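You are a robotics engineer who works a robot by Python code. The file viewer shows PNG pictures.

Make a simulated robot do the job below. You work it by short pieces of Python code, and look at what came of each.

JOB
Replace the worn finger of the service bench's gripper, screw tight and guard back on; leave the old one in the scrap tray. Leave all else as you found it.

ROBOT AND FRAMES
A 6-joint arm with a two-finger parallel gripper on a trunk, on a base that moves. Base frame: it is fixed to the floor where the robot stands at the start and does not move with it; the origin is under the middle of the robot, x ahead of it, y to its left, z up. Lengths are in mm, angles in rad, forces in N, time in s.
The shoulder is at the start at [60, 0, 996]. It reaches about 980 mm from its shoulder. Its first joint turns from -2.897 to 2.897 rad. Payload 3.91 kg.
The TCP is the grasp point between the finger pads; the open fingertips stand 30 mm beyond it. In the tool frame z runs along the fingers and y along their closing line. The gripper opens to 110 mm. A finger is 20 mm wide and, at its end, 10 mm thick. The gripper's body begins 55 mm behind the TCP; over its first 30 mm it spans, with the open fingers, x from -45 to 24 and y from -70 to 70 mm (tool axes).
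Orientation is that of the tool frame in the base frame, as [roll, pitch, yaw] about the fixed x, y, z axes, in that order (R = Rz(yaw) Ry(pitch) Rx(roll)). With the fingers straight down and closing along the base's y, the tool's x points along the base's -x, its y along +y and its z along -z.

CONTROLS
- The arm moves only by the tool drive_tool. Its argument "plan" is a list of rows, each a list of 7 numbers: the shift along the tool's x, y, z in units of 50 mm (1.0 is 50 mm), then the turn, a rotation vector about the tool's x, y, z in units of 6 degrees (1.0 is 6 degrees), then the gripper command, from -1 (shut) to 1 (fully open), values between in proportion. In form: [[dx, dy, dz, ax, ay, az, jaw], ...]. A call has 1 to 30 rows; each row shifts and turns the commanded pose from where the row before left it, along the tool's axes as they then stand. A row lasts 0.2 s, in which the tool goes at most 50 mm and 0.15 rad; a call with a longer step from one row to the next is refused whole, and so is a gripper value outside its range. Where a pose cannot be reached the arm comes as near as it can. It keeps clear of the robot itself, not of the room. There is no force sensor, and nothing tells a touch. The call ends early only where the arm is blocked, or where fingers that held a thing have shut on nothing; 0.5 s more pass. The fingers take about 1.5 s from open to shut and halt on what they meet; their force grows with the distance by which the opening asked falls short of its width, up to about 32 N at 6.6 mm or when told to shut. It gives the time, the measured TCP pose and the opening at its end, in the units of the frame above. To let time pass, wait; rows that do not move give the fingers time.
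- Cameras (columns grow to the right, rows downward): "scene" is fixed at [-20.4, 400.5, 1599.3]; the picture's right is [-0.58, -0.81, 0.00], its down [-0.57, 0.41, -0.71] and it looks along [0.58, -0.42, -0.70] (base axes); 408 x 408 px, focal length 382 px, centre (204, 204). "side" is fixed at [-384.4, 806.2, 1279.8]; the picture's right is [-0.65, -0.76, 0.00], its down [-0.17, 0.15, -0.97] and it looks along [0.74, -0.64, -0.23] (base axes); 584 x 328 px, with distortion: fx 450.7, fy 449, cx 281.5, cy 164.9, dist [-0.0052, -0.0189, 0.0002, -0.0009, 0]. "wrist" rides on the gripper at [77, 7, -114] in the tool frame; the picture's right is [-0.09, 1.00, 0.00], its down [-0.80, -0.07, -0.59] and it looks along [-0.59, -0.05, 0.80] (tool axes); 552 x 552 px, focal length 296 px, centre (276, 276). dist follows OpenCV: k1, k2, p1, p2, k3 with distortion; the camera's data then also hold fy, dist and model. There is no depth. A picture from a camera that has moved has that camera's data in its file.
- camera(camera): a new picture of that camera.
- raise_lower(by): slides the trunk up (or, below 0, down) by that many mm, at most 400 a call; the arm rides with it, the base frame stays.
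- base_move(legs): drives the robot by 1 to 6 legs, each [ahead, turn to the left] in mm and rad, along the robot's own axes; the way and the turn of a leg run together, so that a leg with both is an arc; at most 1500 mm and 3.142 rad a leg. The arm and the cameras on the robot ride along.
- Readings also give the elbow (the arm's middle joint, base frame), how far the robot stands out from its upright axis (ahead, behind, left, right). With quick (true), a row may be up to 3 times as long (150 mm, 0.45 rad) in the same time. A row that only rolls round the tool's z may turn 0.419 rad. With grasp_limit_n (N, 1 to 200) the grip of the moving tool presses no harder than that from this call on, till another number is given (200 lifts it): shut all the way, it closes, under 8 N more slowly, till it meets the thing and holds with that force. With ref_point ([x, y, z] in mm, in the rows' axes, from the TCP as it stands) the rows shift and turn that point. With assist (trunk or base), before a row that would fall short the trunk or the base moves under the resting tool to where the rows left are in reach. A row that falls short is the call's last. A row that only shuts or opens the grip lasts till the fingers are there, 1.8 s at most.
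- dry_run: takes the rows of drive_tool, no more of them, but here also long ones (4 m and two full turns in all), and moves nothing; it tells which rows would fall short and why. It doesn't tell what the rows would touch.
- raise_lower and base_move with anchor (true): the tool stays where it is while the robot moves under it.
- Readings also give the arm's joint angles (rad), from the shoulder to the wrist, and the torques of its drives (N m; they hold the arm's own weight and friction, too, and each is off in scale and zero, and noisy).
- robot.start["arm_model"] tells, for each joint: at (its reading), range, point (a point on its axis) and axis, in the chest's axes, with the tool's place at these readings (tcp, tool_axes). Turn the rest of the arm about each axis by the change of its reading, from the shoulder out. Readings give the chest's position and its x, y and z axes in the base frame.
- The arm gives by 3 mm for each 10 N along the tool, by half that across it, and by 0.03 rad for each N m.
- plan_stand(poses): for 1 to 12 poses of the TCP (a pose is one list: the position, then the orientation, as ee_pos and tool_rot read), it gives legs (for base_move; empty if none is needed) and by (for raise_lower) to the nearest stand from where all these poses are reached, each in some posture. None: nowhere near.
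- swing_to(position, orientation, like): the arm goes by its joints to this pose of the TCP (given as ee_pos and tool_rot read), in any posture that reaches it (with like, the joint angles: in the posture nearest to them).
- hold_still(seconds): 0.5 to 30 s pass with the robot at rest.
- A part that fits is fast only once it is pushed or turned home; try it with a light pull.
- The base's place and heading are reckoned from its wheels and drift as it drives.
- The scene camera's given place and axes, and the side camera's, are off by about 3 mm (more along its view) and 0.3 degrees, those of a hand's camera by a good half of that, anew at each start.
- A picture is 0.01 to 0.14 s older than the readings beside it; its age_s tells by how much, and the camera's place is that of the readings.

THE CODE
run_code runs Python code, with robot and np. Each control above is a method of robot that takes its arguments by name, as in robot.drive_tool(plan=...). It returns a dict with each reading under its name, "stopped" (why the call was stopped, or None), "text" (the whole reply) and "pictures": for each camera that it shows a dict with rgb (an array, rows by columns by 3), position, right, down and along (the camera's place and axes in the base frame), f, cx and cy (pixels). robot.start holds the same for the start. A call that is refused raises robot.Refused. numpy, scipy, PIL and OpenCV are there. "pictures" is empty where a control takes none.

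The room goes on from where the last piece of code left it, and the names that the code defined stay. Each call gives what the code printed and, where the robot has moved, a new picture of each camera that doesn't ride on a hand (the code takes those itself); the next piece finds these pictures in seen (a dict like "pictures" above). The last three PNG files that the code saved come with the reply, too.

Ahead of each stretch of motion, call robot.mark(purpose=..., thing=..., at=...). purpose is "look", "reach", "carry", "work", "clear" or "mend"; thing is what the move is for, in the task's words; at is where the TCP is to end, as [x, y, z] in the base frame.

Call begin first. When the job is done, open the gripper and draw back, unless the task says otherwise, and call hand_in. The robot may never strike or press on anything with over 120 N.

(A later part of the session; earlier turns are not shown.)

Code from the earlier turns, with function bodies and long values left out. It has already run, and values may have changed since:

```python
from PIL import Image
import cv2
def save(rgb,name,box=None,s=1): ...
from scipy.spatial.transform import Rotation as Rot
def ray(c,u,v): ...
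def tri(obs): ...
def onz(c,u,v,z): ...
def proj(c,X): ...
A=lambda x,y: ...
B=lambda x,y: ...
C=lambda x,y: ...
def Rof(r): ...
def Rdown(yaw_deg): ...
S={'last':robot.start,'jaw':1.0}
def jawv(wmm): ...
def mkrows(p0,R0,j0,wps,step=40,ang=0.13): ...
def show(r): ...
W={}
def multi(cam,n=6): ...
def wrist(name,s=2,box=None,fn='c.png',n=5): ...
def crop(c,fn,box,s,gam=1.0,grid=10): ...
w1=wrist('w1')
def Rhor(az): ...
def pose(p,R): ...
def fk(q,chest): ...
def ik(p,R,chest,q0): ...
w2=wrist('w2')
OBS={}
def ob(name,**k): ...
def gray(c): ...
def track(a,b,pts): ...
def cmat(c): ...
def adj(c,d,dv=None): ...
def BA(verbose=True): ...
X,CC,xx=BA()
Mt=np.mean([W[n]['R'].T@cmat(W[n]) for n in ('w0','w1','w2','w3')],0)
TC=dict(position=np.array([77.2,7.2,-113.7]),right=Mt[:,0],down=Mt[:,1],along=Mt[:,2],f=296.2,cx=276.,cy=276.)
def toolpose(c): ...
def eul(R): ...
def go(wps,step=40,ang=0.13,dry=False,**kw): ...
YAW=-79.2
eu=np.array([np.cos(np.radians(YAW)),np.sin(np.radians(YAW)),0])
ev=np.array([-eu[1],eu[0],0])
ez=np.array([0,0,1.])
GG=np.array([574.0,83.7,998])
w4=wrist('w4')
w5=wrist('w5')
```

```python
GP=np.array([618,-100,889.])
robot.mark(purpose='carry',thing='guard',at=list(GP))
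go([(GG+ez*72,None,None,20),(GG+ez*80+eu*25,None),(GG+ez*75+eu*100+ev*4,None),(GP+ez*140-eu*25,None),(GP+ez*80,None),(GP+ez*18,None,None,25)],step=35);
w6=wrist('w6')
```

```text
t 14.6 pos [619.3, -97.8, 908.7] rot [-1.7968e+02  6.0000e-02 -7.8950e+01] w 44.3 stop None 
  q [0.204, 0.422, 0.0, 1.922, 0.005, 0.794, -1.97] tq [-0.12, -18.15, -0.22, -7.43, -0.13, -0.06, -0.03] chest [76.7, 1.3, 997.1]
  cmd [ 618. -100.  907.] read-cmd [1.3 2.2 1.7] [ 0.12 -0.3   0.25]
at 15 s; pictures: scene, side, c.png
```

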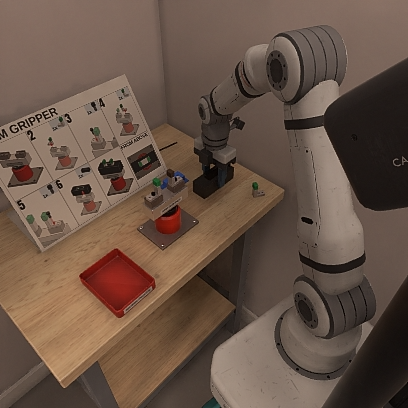

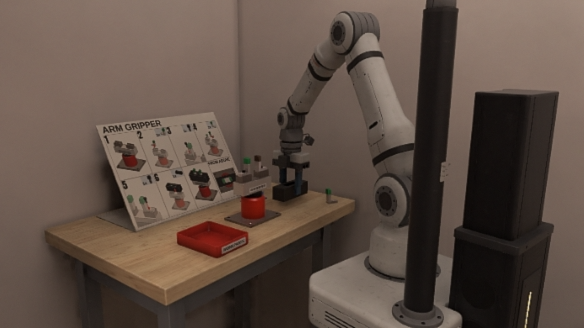

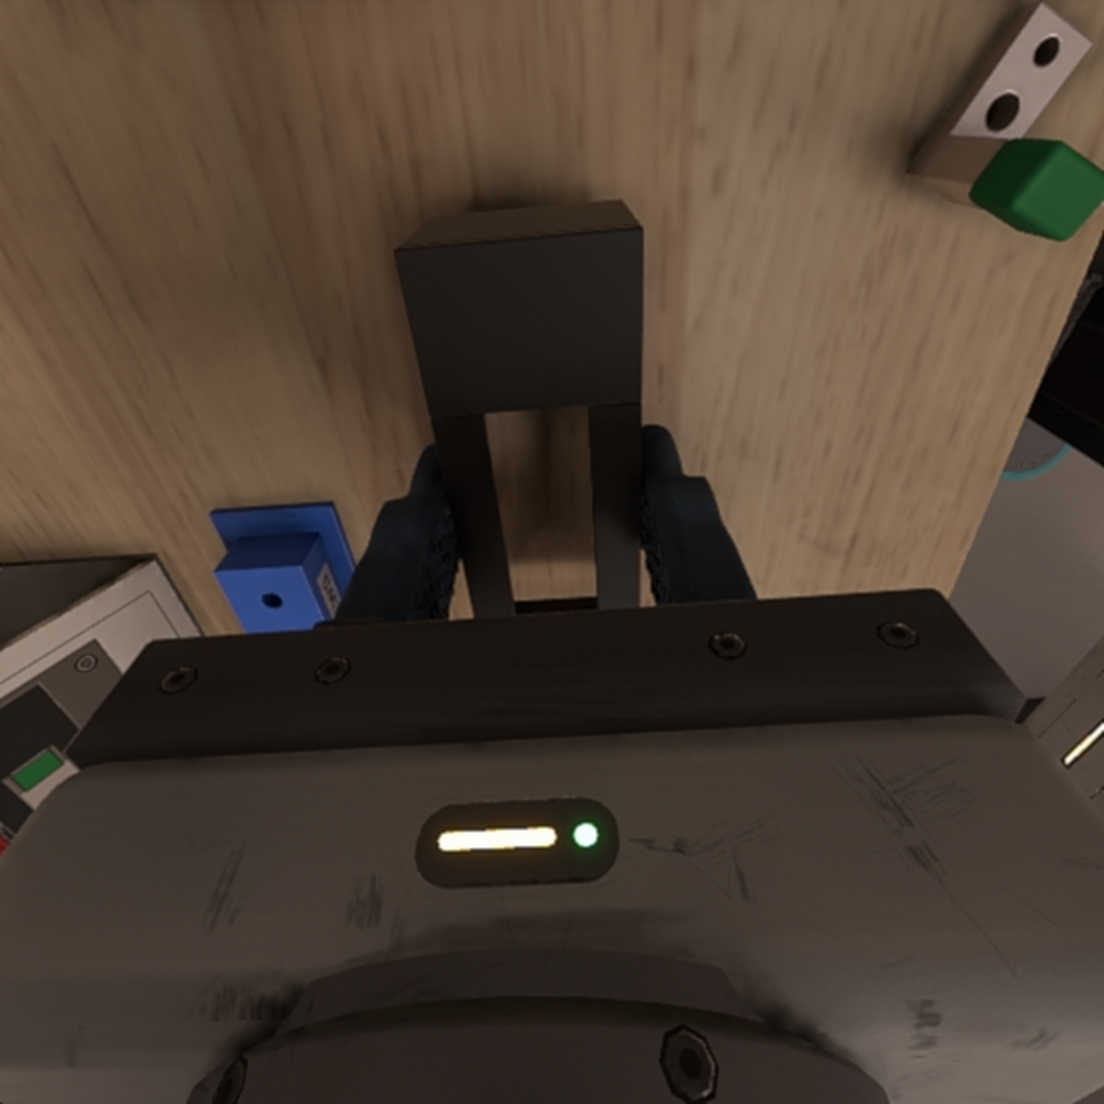

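```python
crop(w6,'a.png',(440,0,552,130),8,0.6,10)
crop(w6,'b.png',(90,235,190,320),9,0.6,10)
im1=crop(w4,'c.png',(190,70,340,135),7,0.6,10); im2=crop(w5,'c.png',(190,70,340,135),7,0.6,10)
def stack(ims,fn,hor=False):
    if hor:
        o=Image.new('RGB',(sum(i.width for i in ims),max(i.height for i in ims)));x=0
        for i in ims:o.paste(i,(x,0));x+=i.width
    else:
        o=Image.new('RGB',(max(i.width for i in ims),sum(i.height for i in ims)));y=0
        for i in ims:o.paste(i,(0,y));y+=i.height
    o.save(fn); return o
stack([im1,im2],'c.png')
for n in ('w0','w1','w2','w3','w4','w5','w6'):
    c=W[n]; print(n,(c['R'].T@(c['position']-c['tcp'])).round(1), np.degrees(Rot.from_matrix(c['R'].T@cmat(c)@cmat(TC).T).as_rotvec()).round(2), toolpose(c)[0].round(1), eul(cmat(c)@cmat(TC).T))
import time
```

```text
w0 [  77.3    7.9 -113.6] [-0.08  0.02  0.  ] [ 293.5 -195.1 1204.5] [ 1.7995e+02  4.0000e-02 -1.7997e+02]
w1 [  78.7    7.7 -113.3] [ 0.04  0.   -0.01] [ 585.4  -75.1 1148.4] [-179.93   -0.    -78.78]
w2 [  76.6    6.1 -114.4] [ 0.08 -0.02 -0.01] [ 584.2  -75.4 1149.1] [-1.7989e+02  2.0000e-02 -7.8890e+01]
w3 [  76.7    7.8 -112.9] [-0.03  0.01  0.01] [ 583.4   39.8 1050.7] [179.87  -0.29 -79.42]
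w4 [  78.8    6.8 -113.2] [-0.18  0.09  0.04] [575.3  84.1 999.2] [-1.7986e+02 -3.0000e-02 -7.8990e+01]
w5 [  76.5    7.3 -113.6] [-0.18 -0.02  0.05] [ 574.    84.9 1021.6] [-1.7986e+02  8.0000e-02 -7.9010e+01]
w6 [  78.     6.9 -113.7] [-0.13 -0.02 -0.02] [620.2 -97.7 907.2] [-1.7981e+02  8.0000e-02 -7.8930e+01]
at 15 s; pictures: a.png, b.png, c.png
```

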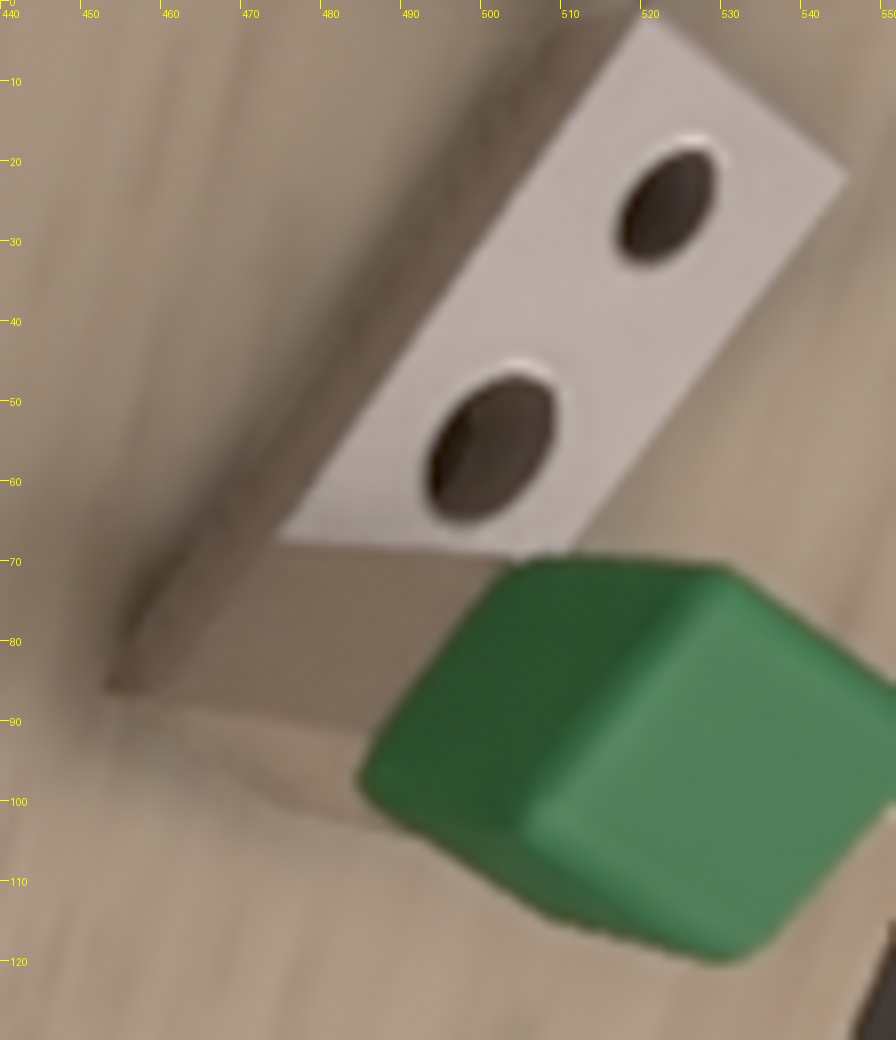

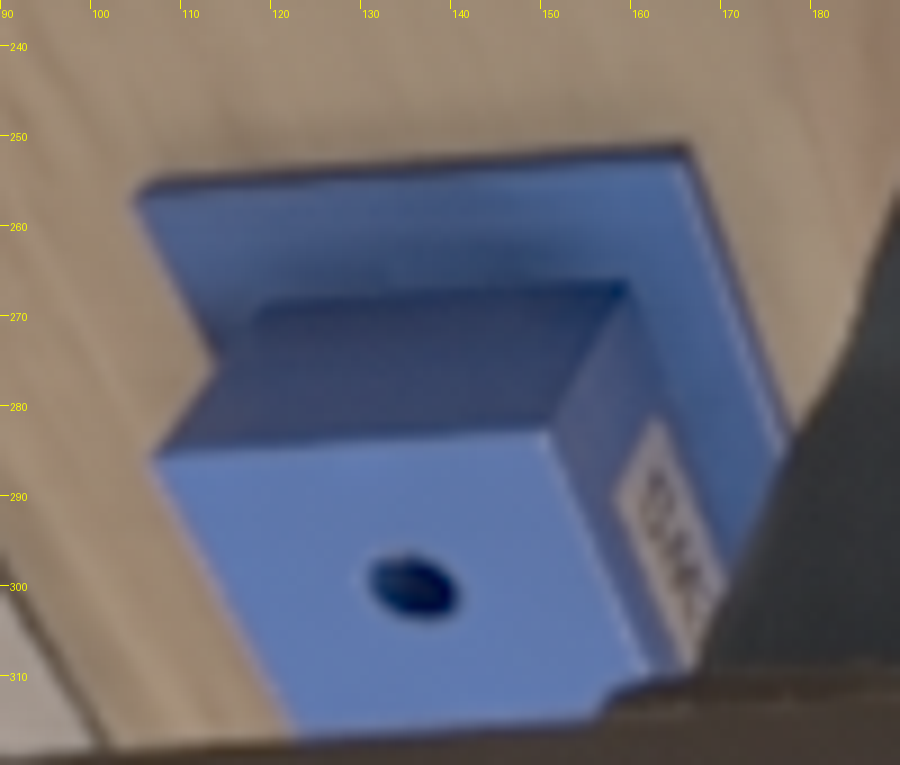

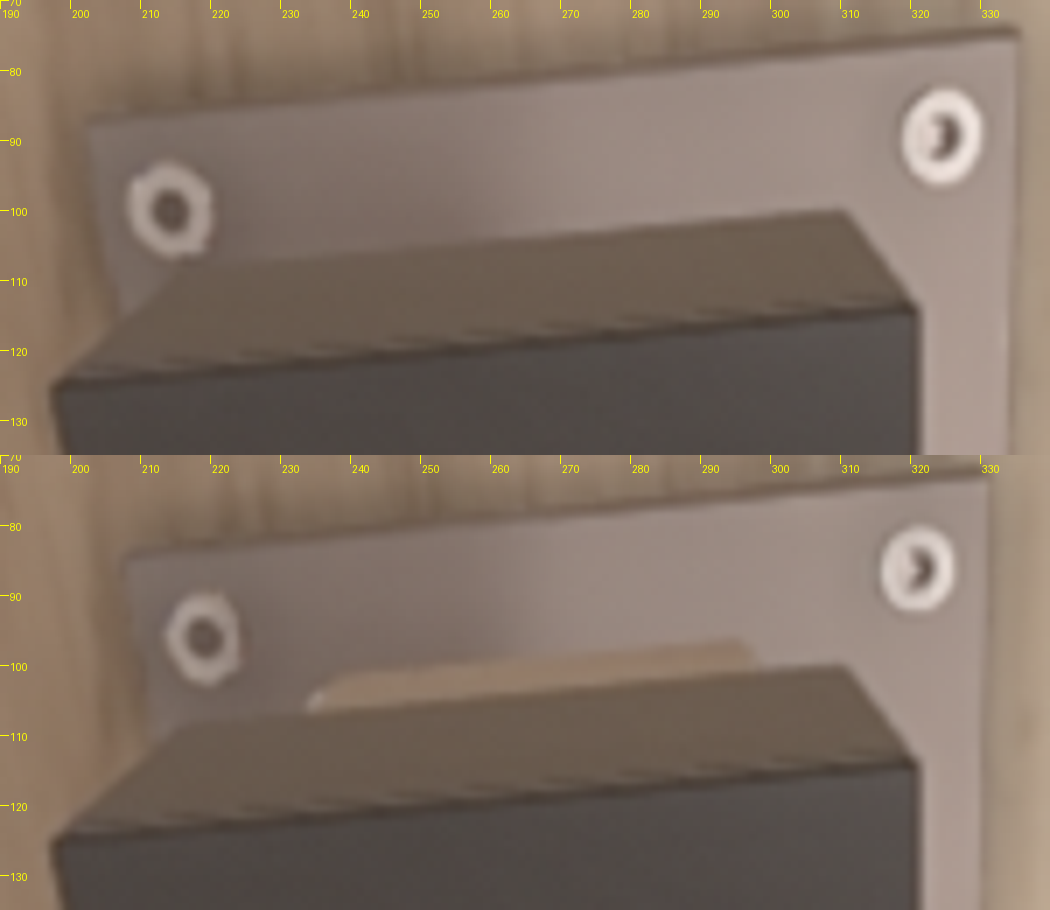

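```python
ob('sNR',w4=(324.5,89.4),w5=(321.0,86.2)); ob('sFR',w4=(214.2,99.9),w5=(219.1,96.1))
ob('gNR',w4=(321.5,114.2));ob('gFR',w4=(196.8,125.2));ob('gNRb',w4=(310.6,99.7));ob('gFRb',w4=(215.5,108.2))
ob('fh1',w6=(523.2,25.8));ob('fh2',w6=(501.3,56.0));ob('h1',w6=(136,300.1))
ob('fc1',w6=(520.6,1.2),w1=(345.4,1.5));ob('fc2',w6=(546.5,21.9),w1=(358.2,10.5))
ob('t1',w6=(106.8,285.7),w3=(99.5,28));ob('t2',w6=(151.1,282.7),w3=(138,23.3))
for k in ('b1','b2','b3'): OBS.pop(k,None)
def blob(c,u,v,r,dark=True):
    g=np.asarray(c['rgb'],float).mean(2); x0,y0=max(0,int(u-r)),max(0,int(v-r)); a=g[y0:int(v+r)+1,x0:int(u+r)+1]
    if not dark: a=-a
    a=cv2.resize(a,None,fx=8,fy=8,interpolation=cv2.INTER_CUBIC); th=(np.percentile(a,5)+np.percentile(a,70))/2
    n,l,st,ce=cv2.connectedComponentsWithStats((a<th).astype(np.uint8)); k=l[int((v-y0)*8),int((u-x0)*8)]
    return (x0+(ce[k][0]+.5)/8,y0+(ce[k][1]+.5)/8)
ob('h2',w4=blob(w4,83.5,15,12),w5=blob(w5,101,17,12))
GX0,GY0,RES,NX,NY=400,-280,0.5,1200,1400
def ortho(c,z,img=None,x0=GX0,y0=GY0,res=RES,nx=NX,ny=NY,ex=(1,0,0),ey=(0,1,0),org=None,interp=cv2.INTER_CUBIC):
    M=cmat(c); K=np.array([[c['f'],0,c['cx']-.5],[0,c.get('fy',c['f']),c['cy']-.5],[0,0,1]])
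    o=np.array([x0,y0,z],float) if org is None else np.array(org,float)
    H=K@M.T@np.stack([np.array(ex)*res,np.array(ey)*res,o-c['position']],1)
    return cv2.warpPerspective(np.asarray(c['rgb'] if img is None else img,np.float32),H,(nx,ny),flags=interp|cv2.WARP_INVERSE_MAP)
tabmask=np.zeros((NY,NX),np.uint8); cv2.fillPoly(tabmask,[((np.array([[502,-259],[985,-168],[855,540],[368,450]])-[GX0,GY0])/RES).astype(np.int32)],1)
def prep(c,z):
    a=cv2.GaussianBlur(np.asarray(c['rgb'],np.float32),(0,0),0.8); r,g,b=a[...,0],a[...,1],a[...,2]
    m=(r>55)&(g/(r+1)>0.62)&(g/(r+1)<0.86)&(b/(r+1)>0.36)&(b/(r+1)<0.69)
    vv,uu=np.mgrid[:552,:552]; m&=vv<322-0.063*uu; m[:2]=0;m[:,:2]=0;m[:,-2:]=0
    m=cv2.erode(m.astype(np.uint8),np.ones((7,7)))
    O=ortho(c,z,np.log(np.asarray(c['rgb'],np.float32)@np.array([.3,.5,.2],np.float32)+5)); Mk=((ortho(c,z,m,interp=cv2.INTER_LINEAR)>.99)&(tabmask>0)).astype(np.float32)
    gx,gy=np.meshgrid(GX0+RES*np.arange(NX),GY0+RES*np.arange(NY)); al=c['along'];p=c['position']
    Mk*=((gx-p[0])*al[0]+(gy-p[1])*al[1]+(z-p[2])*al[2])>20
    Gb=lambda s:cv2.GaussianBlur(O*Mk,(0,0),s)/(cv2.GaussianBlur(Mk,(0,0),s)+1e-6)
    return (Gb(2.0)-Gb(7))*Mk,Mk
def match(A,B,sr=10,h=26,stp=40):
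    (a,ma),(b,mb)=A,B; out=[]
    ok=cv2.erode((ma*mb).astype(np.uint8),np.ones((2*h+9,2*h+9)))
    for y in range(h+sr,NY-h-sr-1,stp):
        for x in range(h+sr,NX-h-sr-1,stp):
            if not ok[y,x]: continue
            t=a[y-h:y+h+1,x-h:x+h+1]; s=cv2.matchTemplate(b[y-h-sr:y+h+sr+1,x-h-sr:x+h+sr+1],t,cv2.TM_CCOEFF_NORMED)
            j,i=np.unravel_index(s.argmax(),s.shape)
            if s[j,i]<0.8 or min(i,j)<1 or max(i,j)>2*sr-1: continue
            g=np.array([s[j,i+1]-s[j,i-1],s[j+1,i]-s[j-1,i]])/2; hxy=(s[j+1,i+1]+s[j-1,i-1]-s[j+1,i-1]-s[j-1,i+1])/4
            H=-np.array([[s[j,i+1]+s[j,i-1]-2*s[j,i],hxy],[hxy,s[j+1,i]+s[j-1,i]-2*s[j,i]]],float)
            ew,V=np.linalg.eigh(H)
            if ew[0]<1e-3: continue
            d=np.linalg.solve(H,g)
            if abs(d).max()>1.5: continue
            d=d+[i-sr,j-sr]; sg=np.sqrt((1-s[j,i]+.005)/ew*0.05*RES**2+0.07**2)
            out.append((GX0+RES*x,GY0+RES*y,*(d*RES),*(np.diag(1/sg)@V.T).ravel()))
    return np.array(out).reshape(-1,8)
def back(c,uv,z):
    d=np.c_[(uv-276)/c['f'],np.ones(len(uv))]@np.stack([c['right'],c['down'],c['along']]); return c['position'][:2]+d[:,:2]*((z-c['position'][2])/d[:,2:3])
PAR={'mount':xx[12:18].copy(),'sc':xx[:6].copy(),'sd':xx[6:12].copy(),'zt':np.array([851.])}
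Mn=cmat(TC); MATCH={}
def tpose(v,P=None):
    P=P or PAR; d=P['v'+v]; return W[v]['tcp']+d[:3], Rot.from_rotvec(d[3:]).as_matrix()@W[v]['R']
def tcam(P=None): return adj(TC,(P or PAR)['mount'])
def camat(p,R,P=None):
    t=tcam(P); c=dict(t); c['position']=p+R@t['position']
    for k in('right','down','along'): c[k]=R@t[k]
    return c
def cam(v,P=None):
    P=P or PAR
    if v[:2] in('sc','sd'): return adj(W[v],P[v[:2]])
    c=camat(*tpose(v,P),P); c['rgb']=W[v]['rgb']; return c
TIPS=[((201.8,223.2),(1,-37.5)),((209.2,252.5),(-1,-37.5)),((344.5,211.3),(1,37.5)),((342.7,243),(-1,37.5))]
PAR['tip']=np.array([9.5,30.,0.])
EXTRA=[]
def factors():
    F=[(['mount'],lambda P:P['mount']/np.r_[1.7,1.7,3,[.003]*3]),(['tip'],lambda P:(P['tip']-[9.5,30,0])/[1,.7,.4]),(['zt'],lambda P:(P['zt']-850)/20)]
    for k in('sc','sd'): F.append(([k],lambda P,k=k:P[k]/np.r_[3,3,6,[.005]*3]))
    F.append((['mount','tip'],lambda P:np.concatenate([(proj(tcam(P),[s*P['tip'][0],y+np.sign(y)*P['tip'][2],P['tip'][1]])-uv)/0.5 for uv,(s,y) in TIPS])))
    for v in W:
        if 'v'+v not in PAR: continue
        def f(P,v=v):
            p,R=tpose(v,P); c=W[v]
            return np.r_[P['v'+v]/[.7,.7,.7,.002,.002,.002],(p+R@TC['position']-c['position'])/.7,Rot.from_matrix(R@Mn@cmat(c).T).as_rotvec()/.002]
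        F.append((['v'+v],f))
    vk=lambda v:[v[:2]] if v[:2] in('sc','sd') else ['v'+v,'mount']
    for n,o in OBS.items():
        if len(o)<2: continue
        if 'p'+n not in PAR: PAR['p'+n]=tri([(cam(v),*uv) for v,uv in o.items()])[0]
        for v,uv in o.items(): F.append((['p'+n]+vk(v),lambda P,n=n,v=v,uv=uv:(proj(cam(v,P),P['p'+n])-uv)/0.35,2))
    for (a,b),(ua,ub,L) in MATCH.items():
        F.append((['v'+a,'v'+b,'mount','zt'],lambda P,a=a,b=b,ua=ua,ub=ub,L=L:np.einsum('nij,nj->ni',L,back(cam(a,P),ua,P['zt'][0])-back(cam(b,P),ub,P['zt'][0])).ravel()/1.5,2))
    return F+EXTRA
def solve(free=None,it=3):
    F=factors(); keys=[k for k in PAR if free is None or k in free]; off={};n=0
    for k in keys: off[k]=n;n+=len(PAR[k])
    for _ in range(it):
        H=np.eye(n)*1e-8;g=np.zeros(n)
        for fa in F:
            ks=[k for k in fa[0] if k in off]
            if not ks: continue
            r=fa[1](PAR);J=[];I=[]
            for k in ks:
                for i in range(len(PAR[k])):
                    o=PAR[k][i];PAR[k][i]=o+1e-5;J.append((fa[1](PAR)-r)/1e-5);PAR[k][i]=o;I.append(off[k]+i)
            J=np.array(J).T; wt=np.ones(len(r))
            if len(fa)>2: wt=np.repeat(1/(1+(r.reshape(-1,2)**2).sum(1)/6)**.75,2)
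            H[np.ix_(I,I)]+=J.T@(J*wt[:,None]);g[I]+=J.T@(r*wt)
        d=-np.linalg.solve(H,g)
        for k in keys: PAR[k]+=d[off[k]:off[k]+len(PAR[k])]
    sdv=np.sqrt(np.diag(np.linalg.inv(H))); return {k:sdv[off[k]:off[k]+len(PAR[k])] for k in keys}
ORT={}
def mkort(v): c=cam(v); ORT[v]=(prep(c,PAR['zt'][0]),c,PAR['zt'][0])
def pair(a,b,sr=10):
    m=match(ORT[a][0],ORT[b][0],sr)
    if len(m)<4: MATCH.pop((a,b),None); return 0
    MATCH[a,b]=(proj(ORT[a][1],np.c_[m[:,:2],np.full(len(m),ORT[a][2])]),proj(ORT[b][1],np.c_[m[:,:2]+m[:,2:4],np.full(len(m),ORT[b][2])]),m[:,4:].reshape(-1,2,2)); return len(m)
VS=['w0','w1','w2','w3','w4','w5','w6']
for v in VS: PAR['v'+v]=np.zeros(6)
t0=time.time(); solve()
import itertools
for rep in range(2):
    for v in VS: mkort(v)
    print({a+b:pair(a,b) for a,b in itertools.combinations(VS,2)})
    sdv=solve(); print(PAR['zt'],sdv['zt'],PAR['mount'][:3].round(2),np.degrees(PAR['mount'][3:]).round(2),PAR['tip'],time.time()-t0)
def rep_pts(names=None):
    for n,o in OBS.items():
        if 'p'+n in PAR and (names is None or n in names): print(n,PAR['p'+n].round(2),{v:round(float(np.linalg.norm(proj(cam(v),PAR['p'+n])-uv)),1) for v,uv in o.items()})
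rep_pts()
for v in VS: print(v,tpose(v)[0].round(2),eul(tpose(v)[1]),PAR['v'+v][:3].round(2))
for (a,b),(ua,ub,L) in MATCH.items():
    d=back(cam(a),ua,PAR['zt'][0])-back(cam(b),ub,PAR['zt'][0]); print(a,b,np.median(abs(d),0).round(2),np.median(abs(np.einsum('nij,nj->ni',L,d)),0).round(1),end='; ')
```

```text
{'w0w1': 41, 'w0w2': 39, 'w0w3': 9, 'w0w4': 5, 'w0w5': 5, 'w0w6': 9, 'w1w2': 147, 'w1w3': 34, 'w1w4': 20, 'w1w5': 18, 'w1w6': 33, 'w2w3': 34, 'w2w4': 19, 'w2w5': 17, 'w2w6': 32, 'w3w4': 21, 'w3w5': 19, 'w3w6': 0, 'w4w5': 36, 'w4w6': 0, 'w5w6': 0}
[849.72189652] [1.05061758] [ 0.81  0.32 -2.09] [-0.09  0.11  0.  ] [ 9.49350742 30.03124163  0.69153533] 1.4195258617401123
{'w0w1': 41, 'w0w2': 40, 'w0w3': 10, 'w0w4': 6, 'w0w5': 5, 'w0w6': 9, 'w1w2': 148, 'w1w3': 35, 'w1w4': 18, 'w1w5': 18, 'w1w6': 33, 'w2w3': 37, 'w2w4': 19, 'w2w5': 19, 'w2w6': 34, 'w3w4': 19, 'w3w5': 19, 'w3w6': 0, 'w4w5': 34, 'w4w6': 0, 'w5w6': 0}
[849.70554116] [1.04980304] [ 0.81  0.34 -2.05] [-0.08  0.11 -0.  ] [ 9.49080354 30.02824289  0.68389072] 2.6178438663482666
sNL [523.19 131.59 859.82] {'sc': 0.3, 'sd': 0.3, 'w0': 0.0, 'w1': 0.1, 'w2': 0.2, 'w3': 0.1}
sNR [543.81  21.55 859.2 ] {'sc': 0.3, 'sd': 0.4, 'w1': 0.4, 'w2': 0.5, 'w3': 0.1, 'w4': 0.3, 'w5': 0.2}
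sFL [605.07 145.32 858.98] {'sc': 0.1, 'sd': 0.1}
gNR [563.46  19.79 999.19] {'sc': 0.2, 'sd': 0.5, 'w1': 0.4, 'w2': 0.2, 'w3': 0.2, 'w4': 0.3}
gFR [606.9   27.91 999.1 ] {'sc': 0.2, 'w1': 0.7, 'w2': 1.1, 'w3': 0.1, 'w4': 0.4}
gNL [540.71 138.1  999.05] {'sc': 0.2, 'sd': 0.2}
gFL [ 580.72  149.12 1002.5 ] {'sc': 0.0, 'sd': 0.0}
gNRb [563.74  19.49 960.41] {'sc': 0.3, 'sd': 0.5, 'w1': 0.4, 'w2': 0.2, 'w3': 0.3, 'w4': 0.1}
gNLb [540.47 139.69 959.42] {'sc': 0.0, 'sd': 0.0}
fh1 [ 522.19 -197.71  857.52] {'sc': 0.1, 'w0': 0.1, 'w1': 0.1, 'w2': 0.1, 'w6': 0.0}
fh2 [ 525.73 -186.77  857.52] {'w0': 0.5, 'w1': 0.2, 'w2': 0.2, 'w6': 0.2}
keyL [ 867.95 -135.12  854.86] {'sc': 0.2, 'w1': 0.1, 'w2': 0.1}
bc [ 498.04 -263.56  847.52] {'sc': 0.2, 'sd': 0.1, 'w0': 0.2}
sFR [624.51  36.54 860.58] {'w3': 0.1, 'w1': 0.1, 'w2': 0.1, 'w4': 0.1, 'w5': 0.1}
gFRb [606.86  27.49 960.15] {'w3': 0.1, 'w1': 0.1, 'w4': 0.0}
h1 [707.72 -33.92 873.43] {'w3': 0.1, 'w1': 0.1, 'w2': 0.1, 'w6': 0.1}
h2 [701.71  -2.5  873.47] {'w3': 0.2, 'w1': 0.1, 'w2': 0.2, 'w4': 0.1, 'w5': 0.0}
fc1 [ 527.48 -205.16  856.68] {'w6': 0.1, 'w1': 0.4}
fc2 [ 512.8  -200.03  857.1 ] {'w6': 0.1, 'w1': 0.1}
t1 [724.43 -44.87 873.61] {'w6': 0.2, 'w3': 0.2}
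t2 [695.03 -50.51 873.55] {'w6': 0.2, 'w3': 0.2}
w0 [ 292.6  -194.47 1205.88] [-1.8000e+02  1.0000e-02 -1.7998e+02] [-0.4   0.53 -0.22]
w1 [ 585.06  -75.09 1150.07] [-1.7989e+02 -1.0000e-02 -7.8760e+01] [ 0.26 -0.69 -0.23]
w2 [ 583.27  -76.46 1150.07] [-1.7987e+02  2.0000e-02 -7.8840e+01] [0.87 0.54 0.27]
w3 [ 582.57   38.82 1052.53] [179.79  -0.38 -79.39] [-0.83  0.22 -0.47]
w4 [ 573.91   83.51 1000.85] [-1.7978e+02  1.1000e-01 -7.8990e+01] [-0.19 -1.49 -0.45]
w5 [ 573.82   83.98 1023.23] [-1.7975e+02  8.0000e-02 -7.8990e+01] [0.02 0.58 0.03]
w6 [619.81 -98.09 909.25] [-1.7978e+02  1.3000e-01 -7.9000e+01] [ 0.51 -0.29  0.55]
w0 w1 [0.07 0.15] [0.5 0.5]; w0 w2 [0.08 0.19] [0.5 0.5]; w0 w3 [0.08 0.09] [0.3 0.5]; w0 w4 [0.11 0.1 ] [0.3 0.8]; w0 w5 [0.08 0.14] [0.3 0.6]; w0 w6 [0.05 0.1 ] [0.3 0.2]; w1 w2 [0.02 0.04] [0.3 0.2]; w1 w3 [0.02 0.07] [0.4 0.2]; w1 w4 [0.03 0.06] [0.3 0.3]; w1 w5 [0.02 0.09] [0.4 0.2]; w1 w6 [0.02 0.06] [0.3 0.2]; w2 w3 [0.03 0.04] [0.3 0.3]; w2 w4 [0.03 0.07] [0.3 0.2]; w2 w5 [0.02 0.03] [0.2 0.2]; w2 w6 [0.04 0.08] [0.4 0.2]; w3 w4 [0.02 0.03] [0.3 0.1]; w3 w5 [0.02 0.03] [0.3 0.2]; w4 w5 [0.01 0.02] [0.1 0.1];
at 15 s; pictures: none, as the robot has not moved
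```

```python
def look(v,fn='c.png',refs=None,sync=True,n=5):
    wrist(v,fn=fn,n=n); PAR['v'+v]=np.zeros(6); VS.append(v) if v not in VS else None
    for rep in range(2):
        mkort(v); cand=refs or sorted([a for a in ORT if a!=v],key=lambda a:-(ORT[a][0][1][::8,::8]*ORT[v][0][1][::8,::8]).sum())[:6]
        nm={a:pair(a,v,12 if rep==0 else 6) for a in cand}; s=solve(['v'+v])
    p,R=tpose(v); print(v,'vis',p.round(2),eul(R),'sd',s['v'+v][:3].round(2),'vis-cmd',(p-S['p']).round(2),'matches',sum(nm.values()))
    if sync: S['p'],S['R']=p,R
    return cam(v)
S['p'],S['R']=tpose('w6')
GPs=S['p'].copy(); GPs[2]=890.1; GR=S['R'].copy()
go([(GPs+ez*4,None,None,10),(GPs,None,None,2),(GPs,None),(GPs,None,jawv(62))])
robot.mark(purpose='clear',thing='guard',at=list(GPs+ez*55))
go([(GPs+ez*55,None,None,30)])
robot.mark(purpose='reach',thing='hex key',at=[866,-82,881])
go([([700,-90,965],None,jawv(50)),([845,-85,945],Rdown(-87.3),jawv(26))])
c=look('w7')
```

```text
t 16.1 pos [618.9, -98.0, 888.8] rot [-1.7968e+02  6.0000e-02 -7.8950e+01] w 62.6 stop None 
  q [0.204, 0.456, 0.0, 1.936, 0.005, 0.747, -1.97] tq [-0.41, -18.54, -0.1, -7.0, -0.11, -0.1, -0.01] chest [76.7, 1.3, 997.1]
  cmd [619.81 -98.09 890.1 ] read-cmd [-0.9  0.1 -1.3] [-0.06 -0.11  0.05]
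t 17.0 pos [619.8, -97.8, 945.7] rot [-1.7968e+02  6.0000e-02 -7.8950e+01] w 62.6 stop None 
  q [0.202, 0.37, 0.0, 1.885, 0.005, 0.881, -1.967] tq [-0.38, -16.91, -0.24, -8.26, -0.06, 0.03, -0.06] chest [76.8, 1.3, 997.1]
  cmd [619.81 -98.09 945.1 ] read-cmd [-0.   0.3  0.6] [-0.06 -0.11  0.05]
t 18.9 pos [842.3, -86.5, 946.5] rot [ 1.7974e+02  1.7000e-01 -8.7320e+01] w 26.2 stop None 
  q [0.122, 0.929, 0.0, 0.894, 0.002, 1.323, -1.74] tq [0.01, -26.92, -0.19, -9.06, -0.02, -0.02, -0.09] chest [77.9, -1.0, 996.4]
  cmd [845. -85. 945.] read-cmd [-2.7 -1.5  1.5] [ 0.16  0.27 -0.02]
w7 vis [843.6  -85.19 944.54] [179.69   0.21 -87.28] sd [0.07 0.12 0.16] vis-cmd [-1.4  -0.19 -0.46] matches 85
at 19 s; pictures: scene, side, c.png
```

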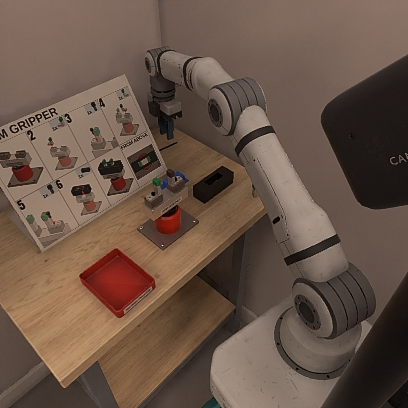

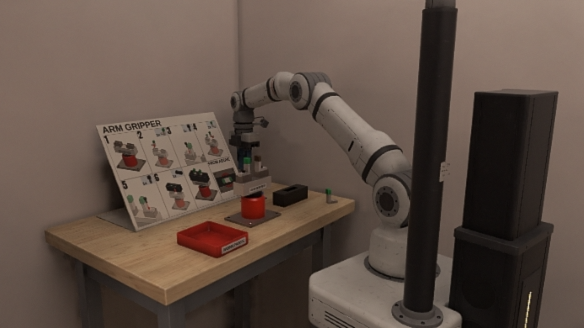

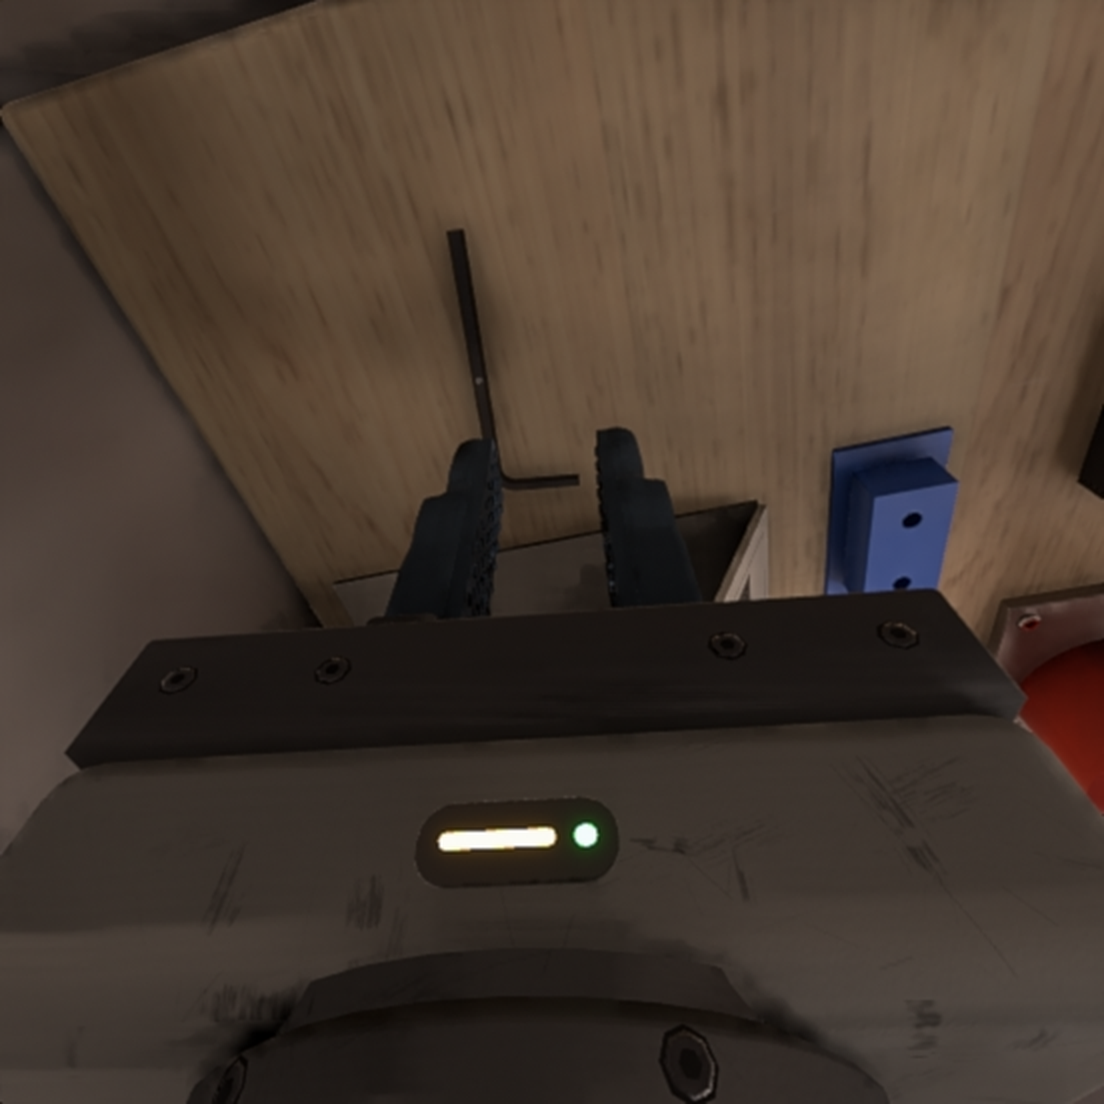

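```python
ob('h1',w7=blob(c,456,260,8))
s=solve(); print(PAR['zt'],s['zt'],PAR['mount'][:3].round(2),np.degrees(PAR['mount'][3:]).round(2)); rep_pts(['h1'])
c=cam('w7')
from PIL import ImageDraw
def top(c,z,cx,cy,wx,wy,res=0.1,fn=None,gam=0.55,tick=5,yaw=0,gain=1):
    # seen from above: right = +x (turned by yaw), up = +y
    ex=np.array([np.cos(np.radians(yaw)),np.sin(np.radians(yaw)),0]); ey=np.array([ex[1],-ex[0],0])
    a=ortho(c,z,res=res,nx=int(wx/res),ny=int(wy/res),ex=ex,ey=ey,org=np.array([cx,cy,z])-ex*wx/2-ey*wy/2)
    im=Image.fromarray((255*((a*gain).clip(0,255)/255)**gam).astype(np.uint8)); d=ImageDraw.Draw(im)
    for k in range(-int(wx/2/tick),int(wx/2/tick)+1):
        x=(wx/2+k*tick)/res; d.line([x,0,x,8],fill=(255,255,0)); d.text((x+2,8),str(k*tick),fill=(255,255,0))
    for k in range(-int(wy/2/tick),int(wy/2/tick)+1):
        y=(wy/2-k*tick)/res; d.line([0,y,8,y],fill=(255,255,0)); d.text((10,y-4),str(k*tick),fill=(255,255,0))
    if fn: im.save(fn)
    return im
stack([top(c,852.2,850,-90,56,110),top(cam('w1'),852.2,850,-90,56,110)],'a.png',True)
crop(c,'b.png',(200,105,310,255),7,0.5)
crop(c,'c.png',(330,230,420,310),10,0.5)
print(onz(c,379,250.5,850),onz(c,167,291,850))
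print(tri([(c,382.5,254),(cam('w1'),143.8,154.5)]))
# board's right edge: plane through w1's view of it, cut with the ray in w7
p,d1=ray(cam('w1'),143.5,154);_,d2=ray(cam('w1'),0,200.5);nn=np.cross(d1,d2)
for cc,uv in ((c,(360,300)),(cam('sc'),(125,74.3))):
    q,d=ray(cc,*uv);print(q+d*((p-q)@nn)/(d@nn))
```

```text
[850.27390461] [1.02474591] [ 0.88  0.29 -1.92] [-0.09  0.09  0.05]
h1 [707.31 -34.23 874.16] {'w3': 0.1, 'w1': 0.1, 'w2': 0.2, 'w6': 0.2, 'w7': 0.1}
[757.6 -30.  850. ] [945.    5.1 850. ]
(array([755.9, -30. , 854.7]), [0.5, 0.5])
[785.87542828 -25.84765342 905.98458203]
[ 904.43543252   -5.70716299 1113.32279791]
at 19 s; pictures: a.png, b.png, c.png
```

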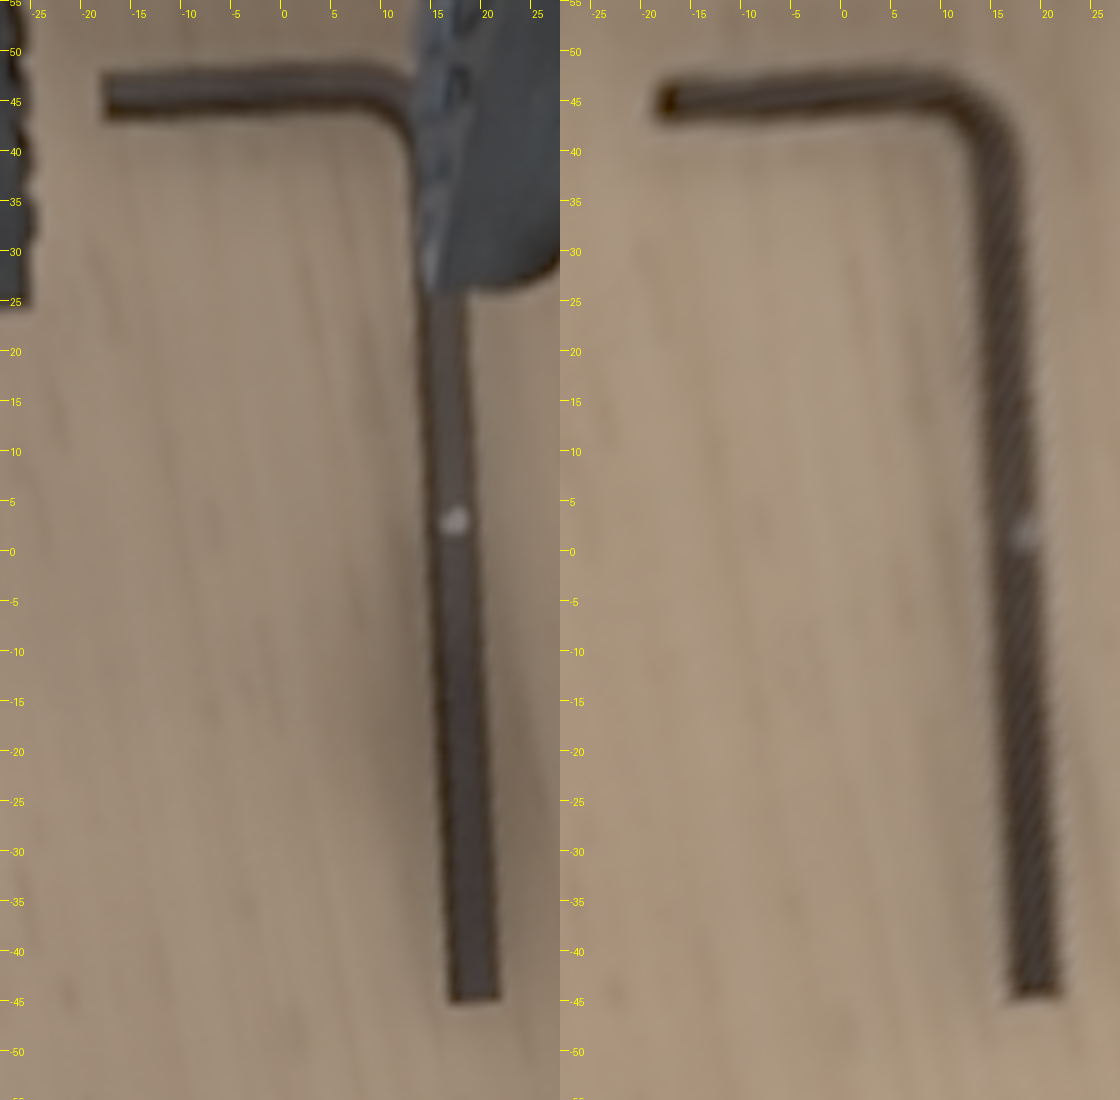

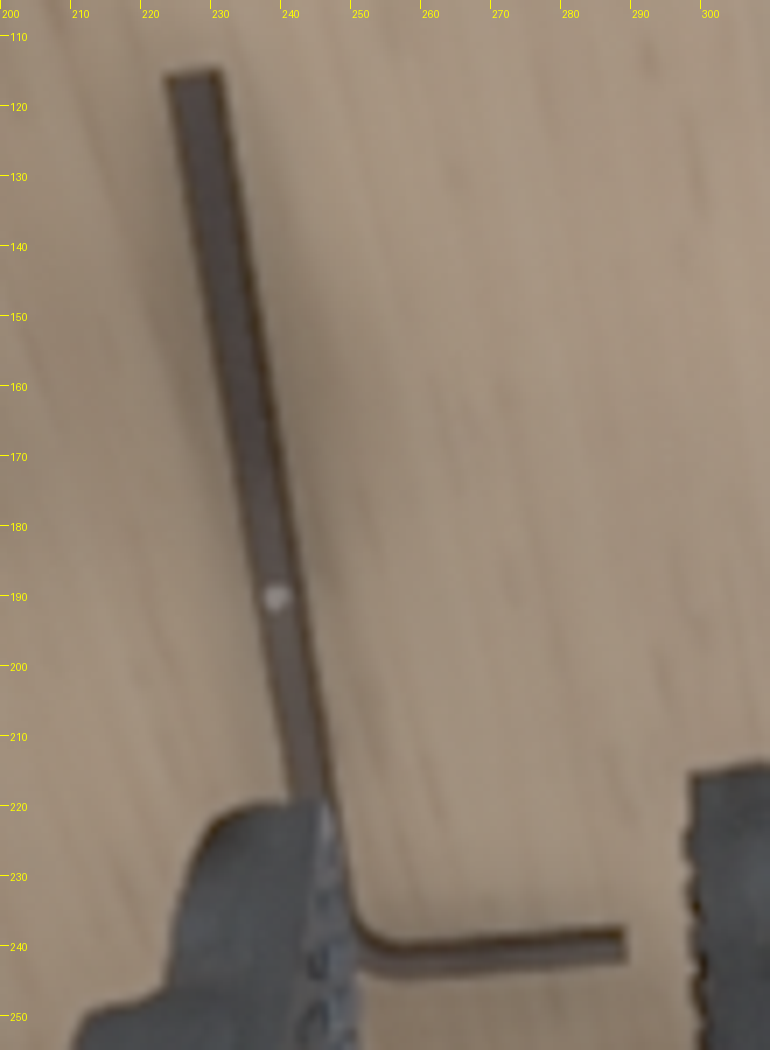

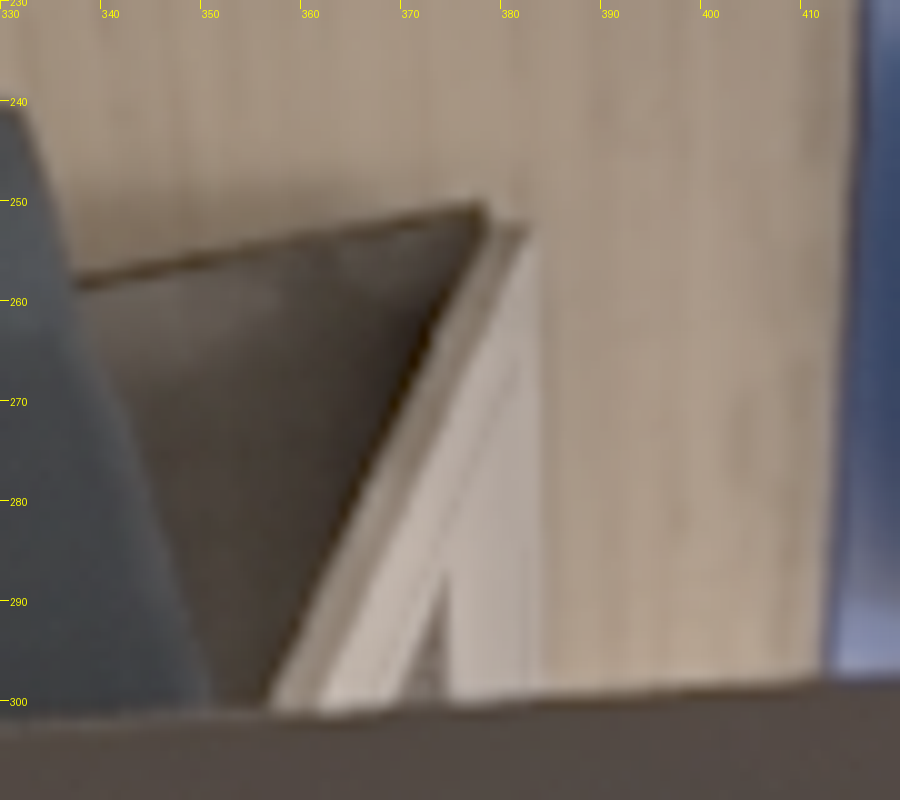

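```python
W['sc7']=multi('scene',6); W['sd7']=multi('side',6)
def mark(im,c,box,s,pts,col=(0,255,255)):
    d=ImageDraw.Draw(im)
    for q in pts:
        u,v=proj(c,q); x,y=(u-box[0])*s,(v-box[1])*s; d.ellipse([x-2,y-2,x+2,y+2],outline=col)
    return im
p,R=tpose('w7'); wc=p+ez*205
box=(120,35,220,165); cs=cam('sc7'); im=crop(cs,'a.png',box,8,0.55)
mark(im,cs,box,8,[wc+np.array([.12,.99,0])*k for k in (0,20,40,60,80)]+[p+R@[x,y,z] for x in(-45,24) for y in(-70,70) for z in (-55,)]+[cam('w7')['position']]).save('a.png')
stack([stack([top(cam(v),z,528,-182,40,60,res=0.125,yaw=-18) for v in ('w6','w1','w0')],'b.png',True) for z in (858.2,899)],'b.png')
crop(cs,'c.png',(135,160,200,225),14,0.55,5)
```

```text
at 19 s; pictures: a.png, b.png, c.png
```

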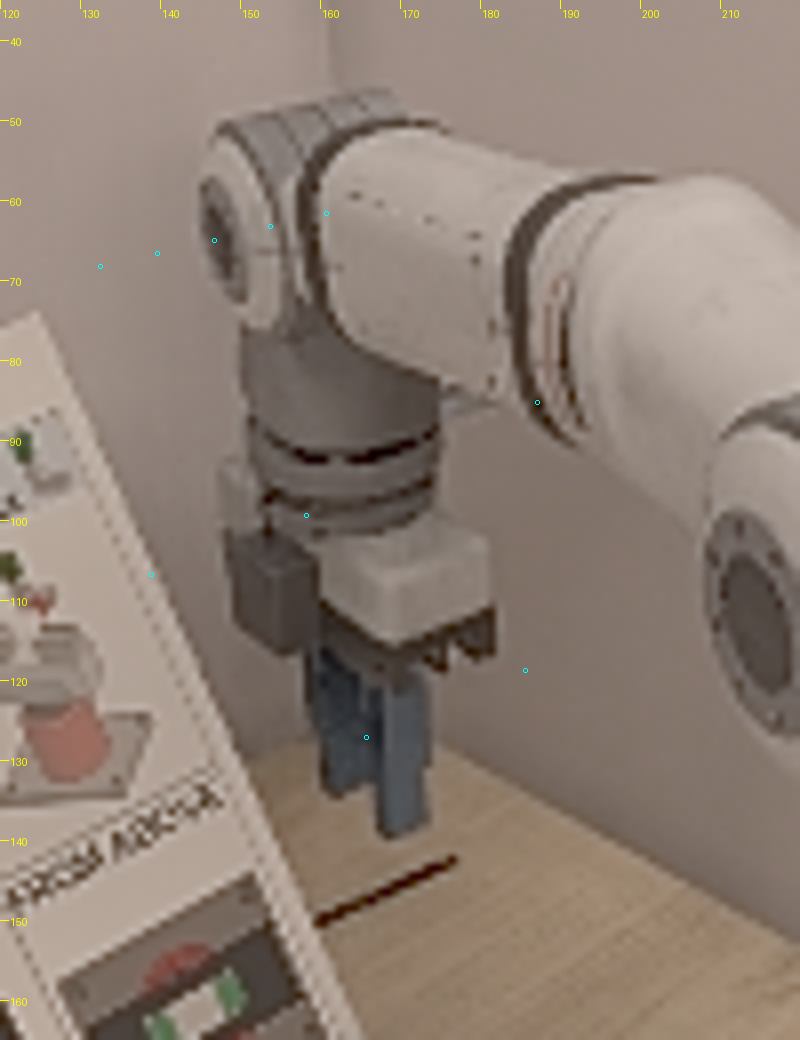

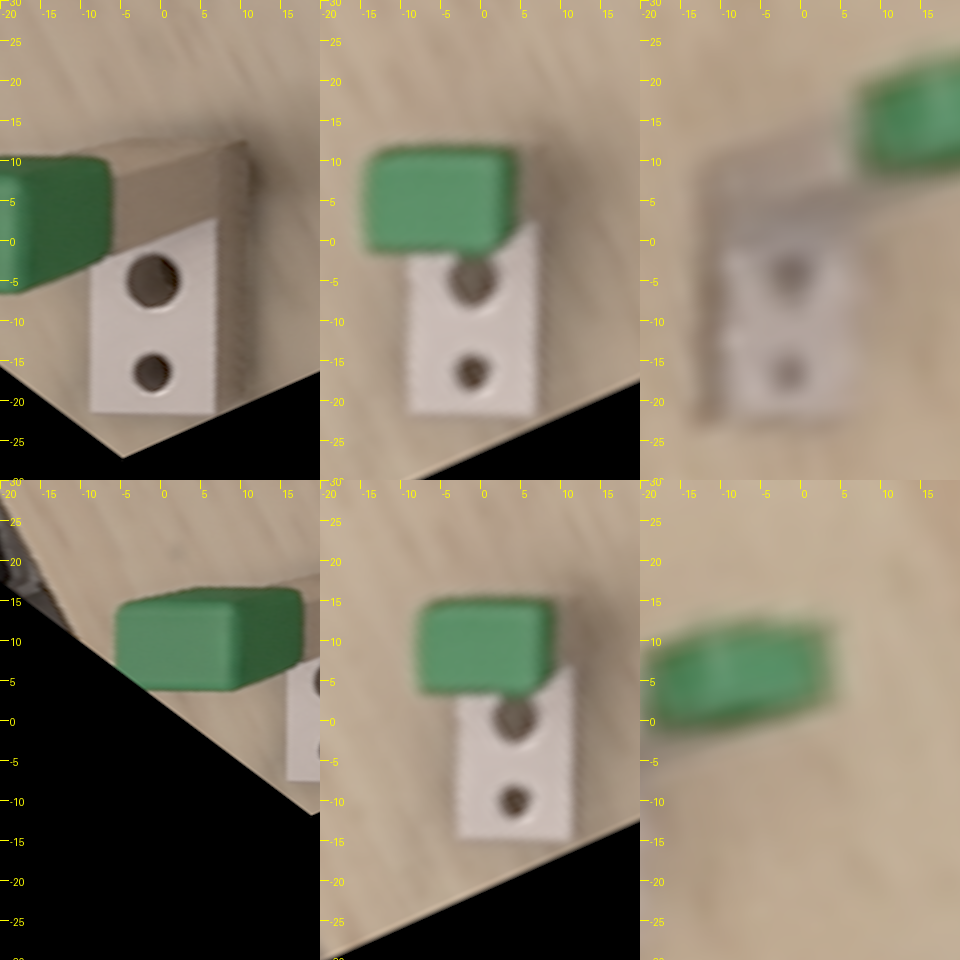

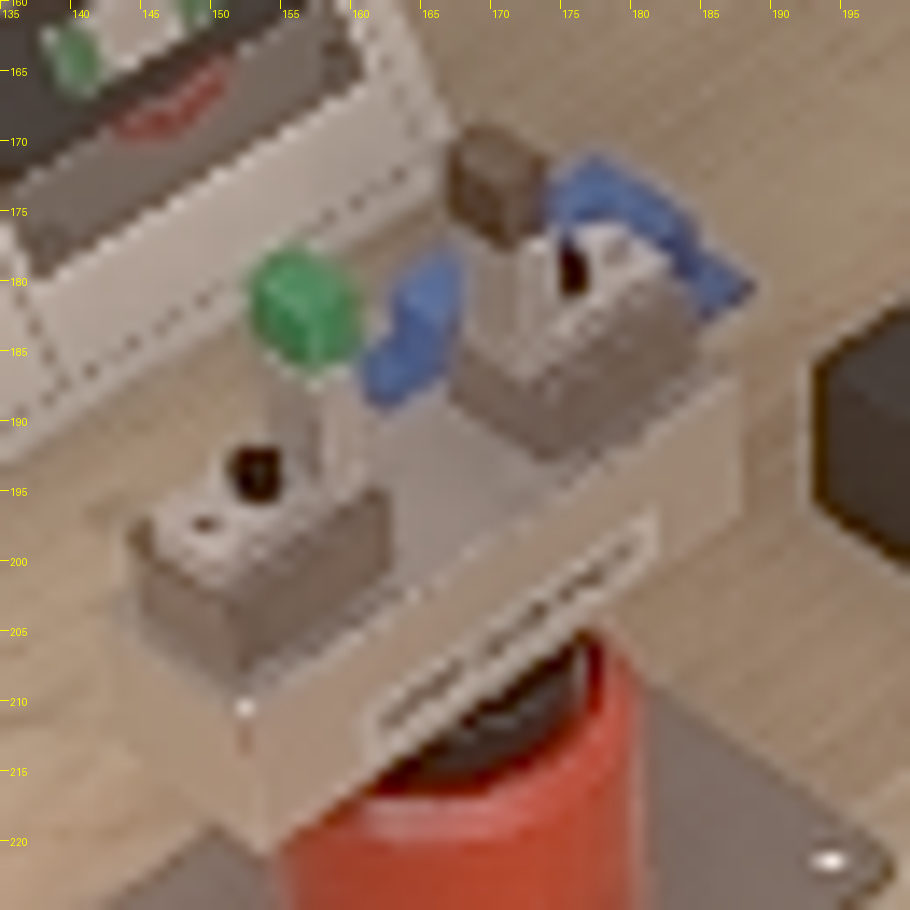

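```python
S['p'],S['R']=tpose('w7'); ZT=PAR['zt'][0]
KG=np.array([866.9,-77.05,ZT+30.3]); KR=Rdown(-87.5)
go([(KG+ez*22,KR,jawv(20),25),(KG+ez*3,None,None,8)])
c=look('w8')
top(c,853,850,-90,56,110,fn='a.png');
```

```text
t 20.4 pos [868.7, -78.0, 882.6] rot [-1.7985e+02 -1.1000e-01 -8.7260e+01] w 20.0 stop None 
  q [0.105, 1.065, 0.0, 0.796, -0.002, 1.278, -1.723] tq [-0.19, -29.54, -0.25, -8.89, -0.11, -0.05, -0.07] chest [78.4, 1.2, 996.5]
  cmd [866.9  -77.05 883.57] read-cmd [ 1.8 -1.  -1. ] [-0.11 -0.15  0.24]
w8 vis [868.04 -76.88 883.65] [-1.7975e+02 -1.4000e-01 -8.7290e+01] sd [0.06 0.07 0.07] vis-cmd [1.14 0.17 0.07] matches 71
at 20 s; pictures: scene, side, c.png, a.png
```

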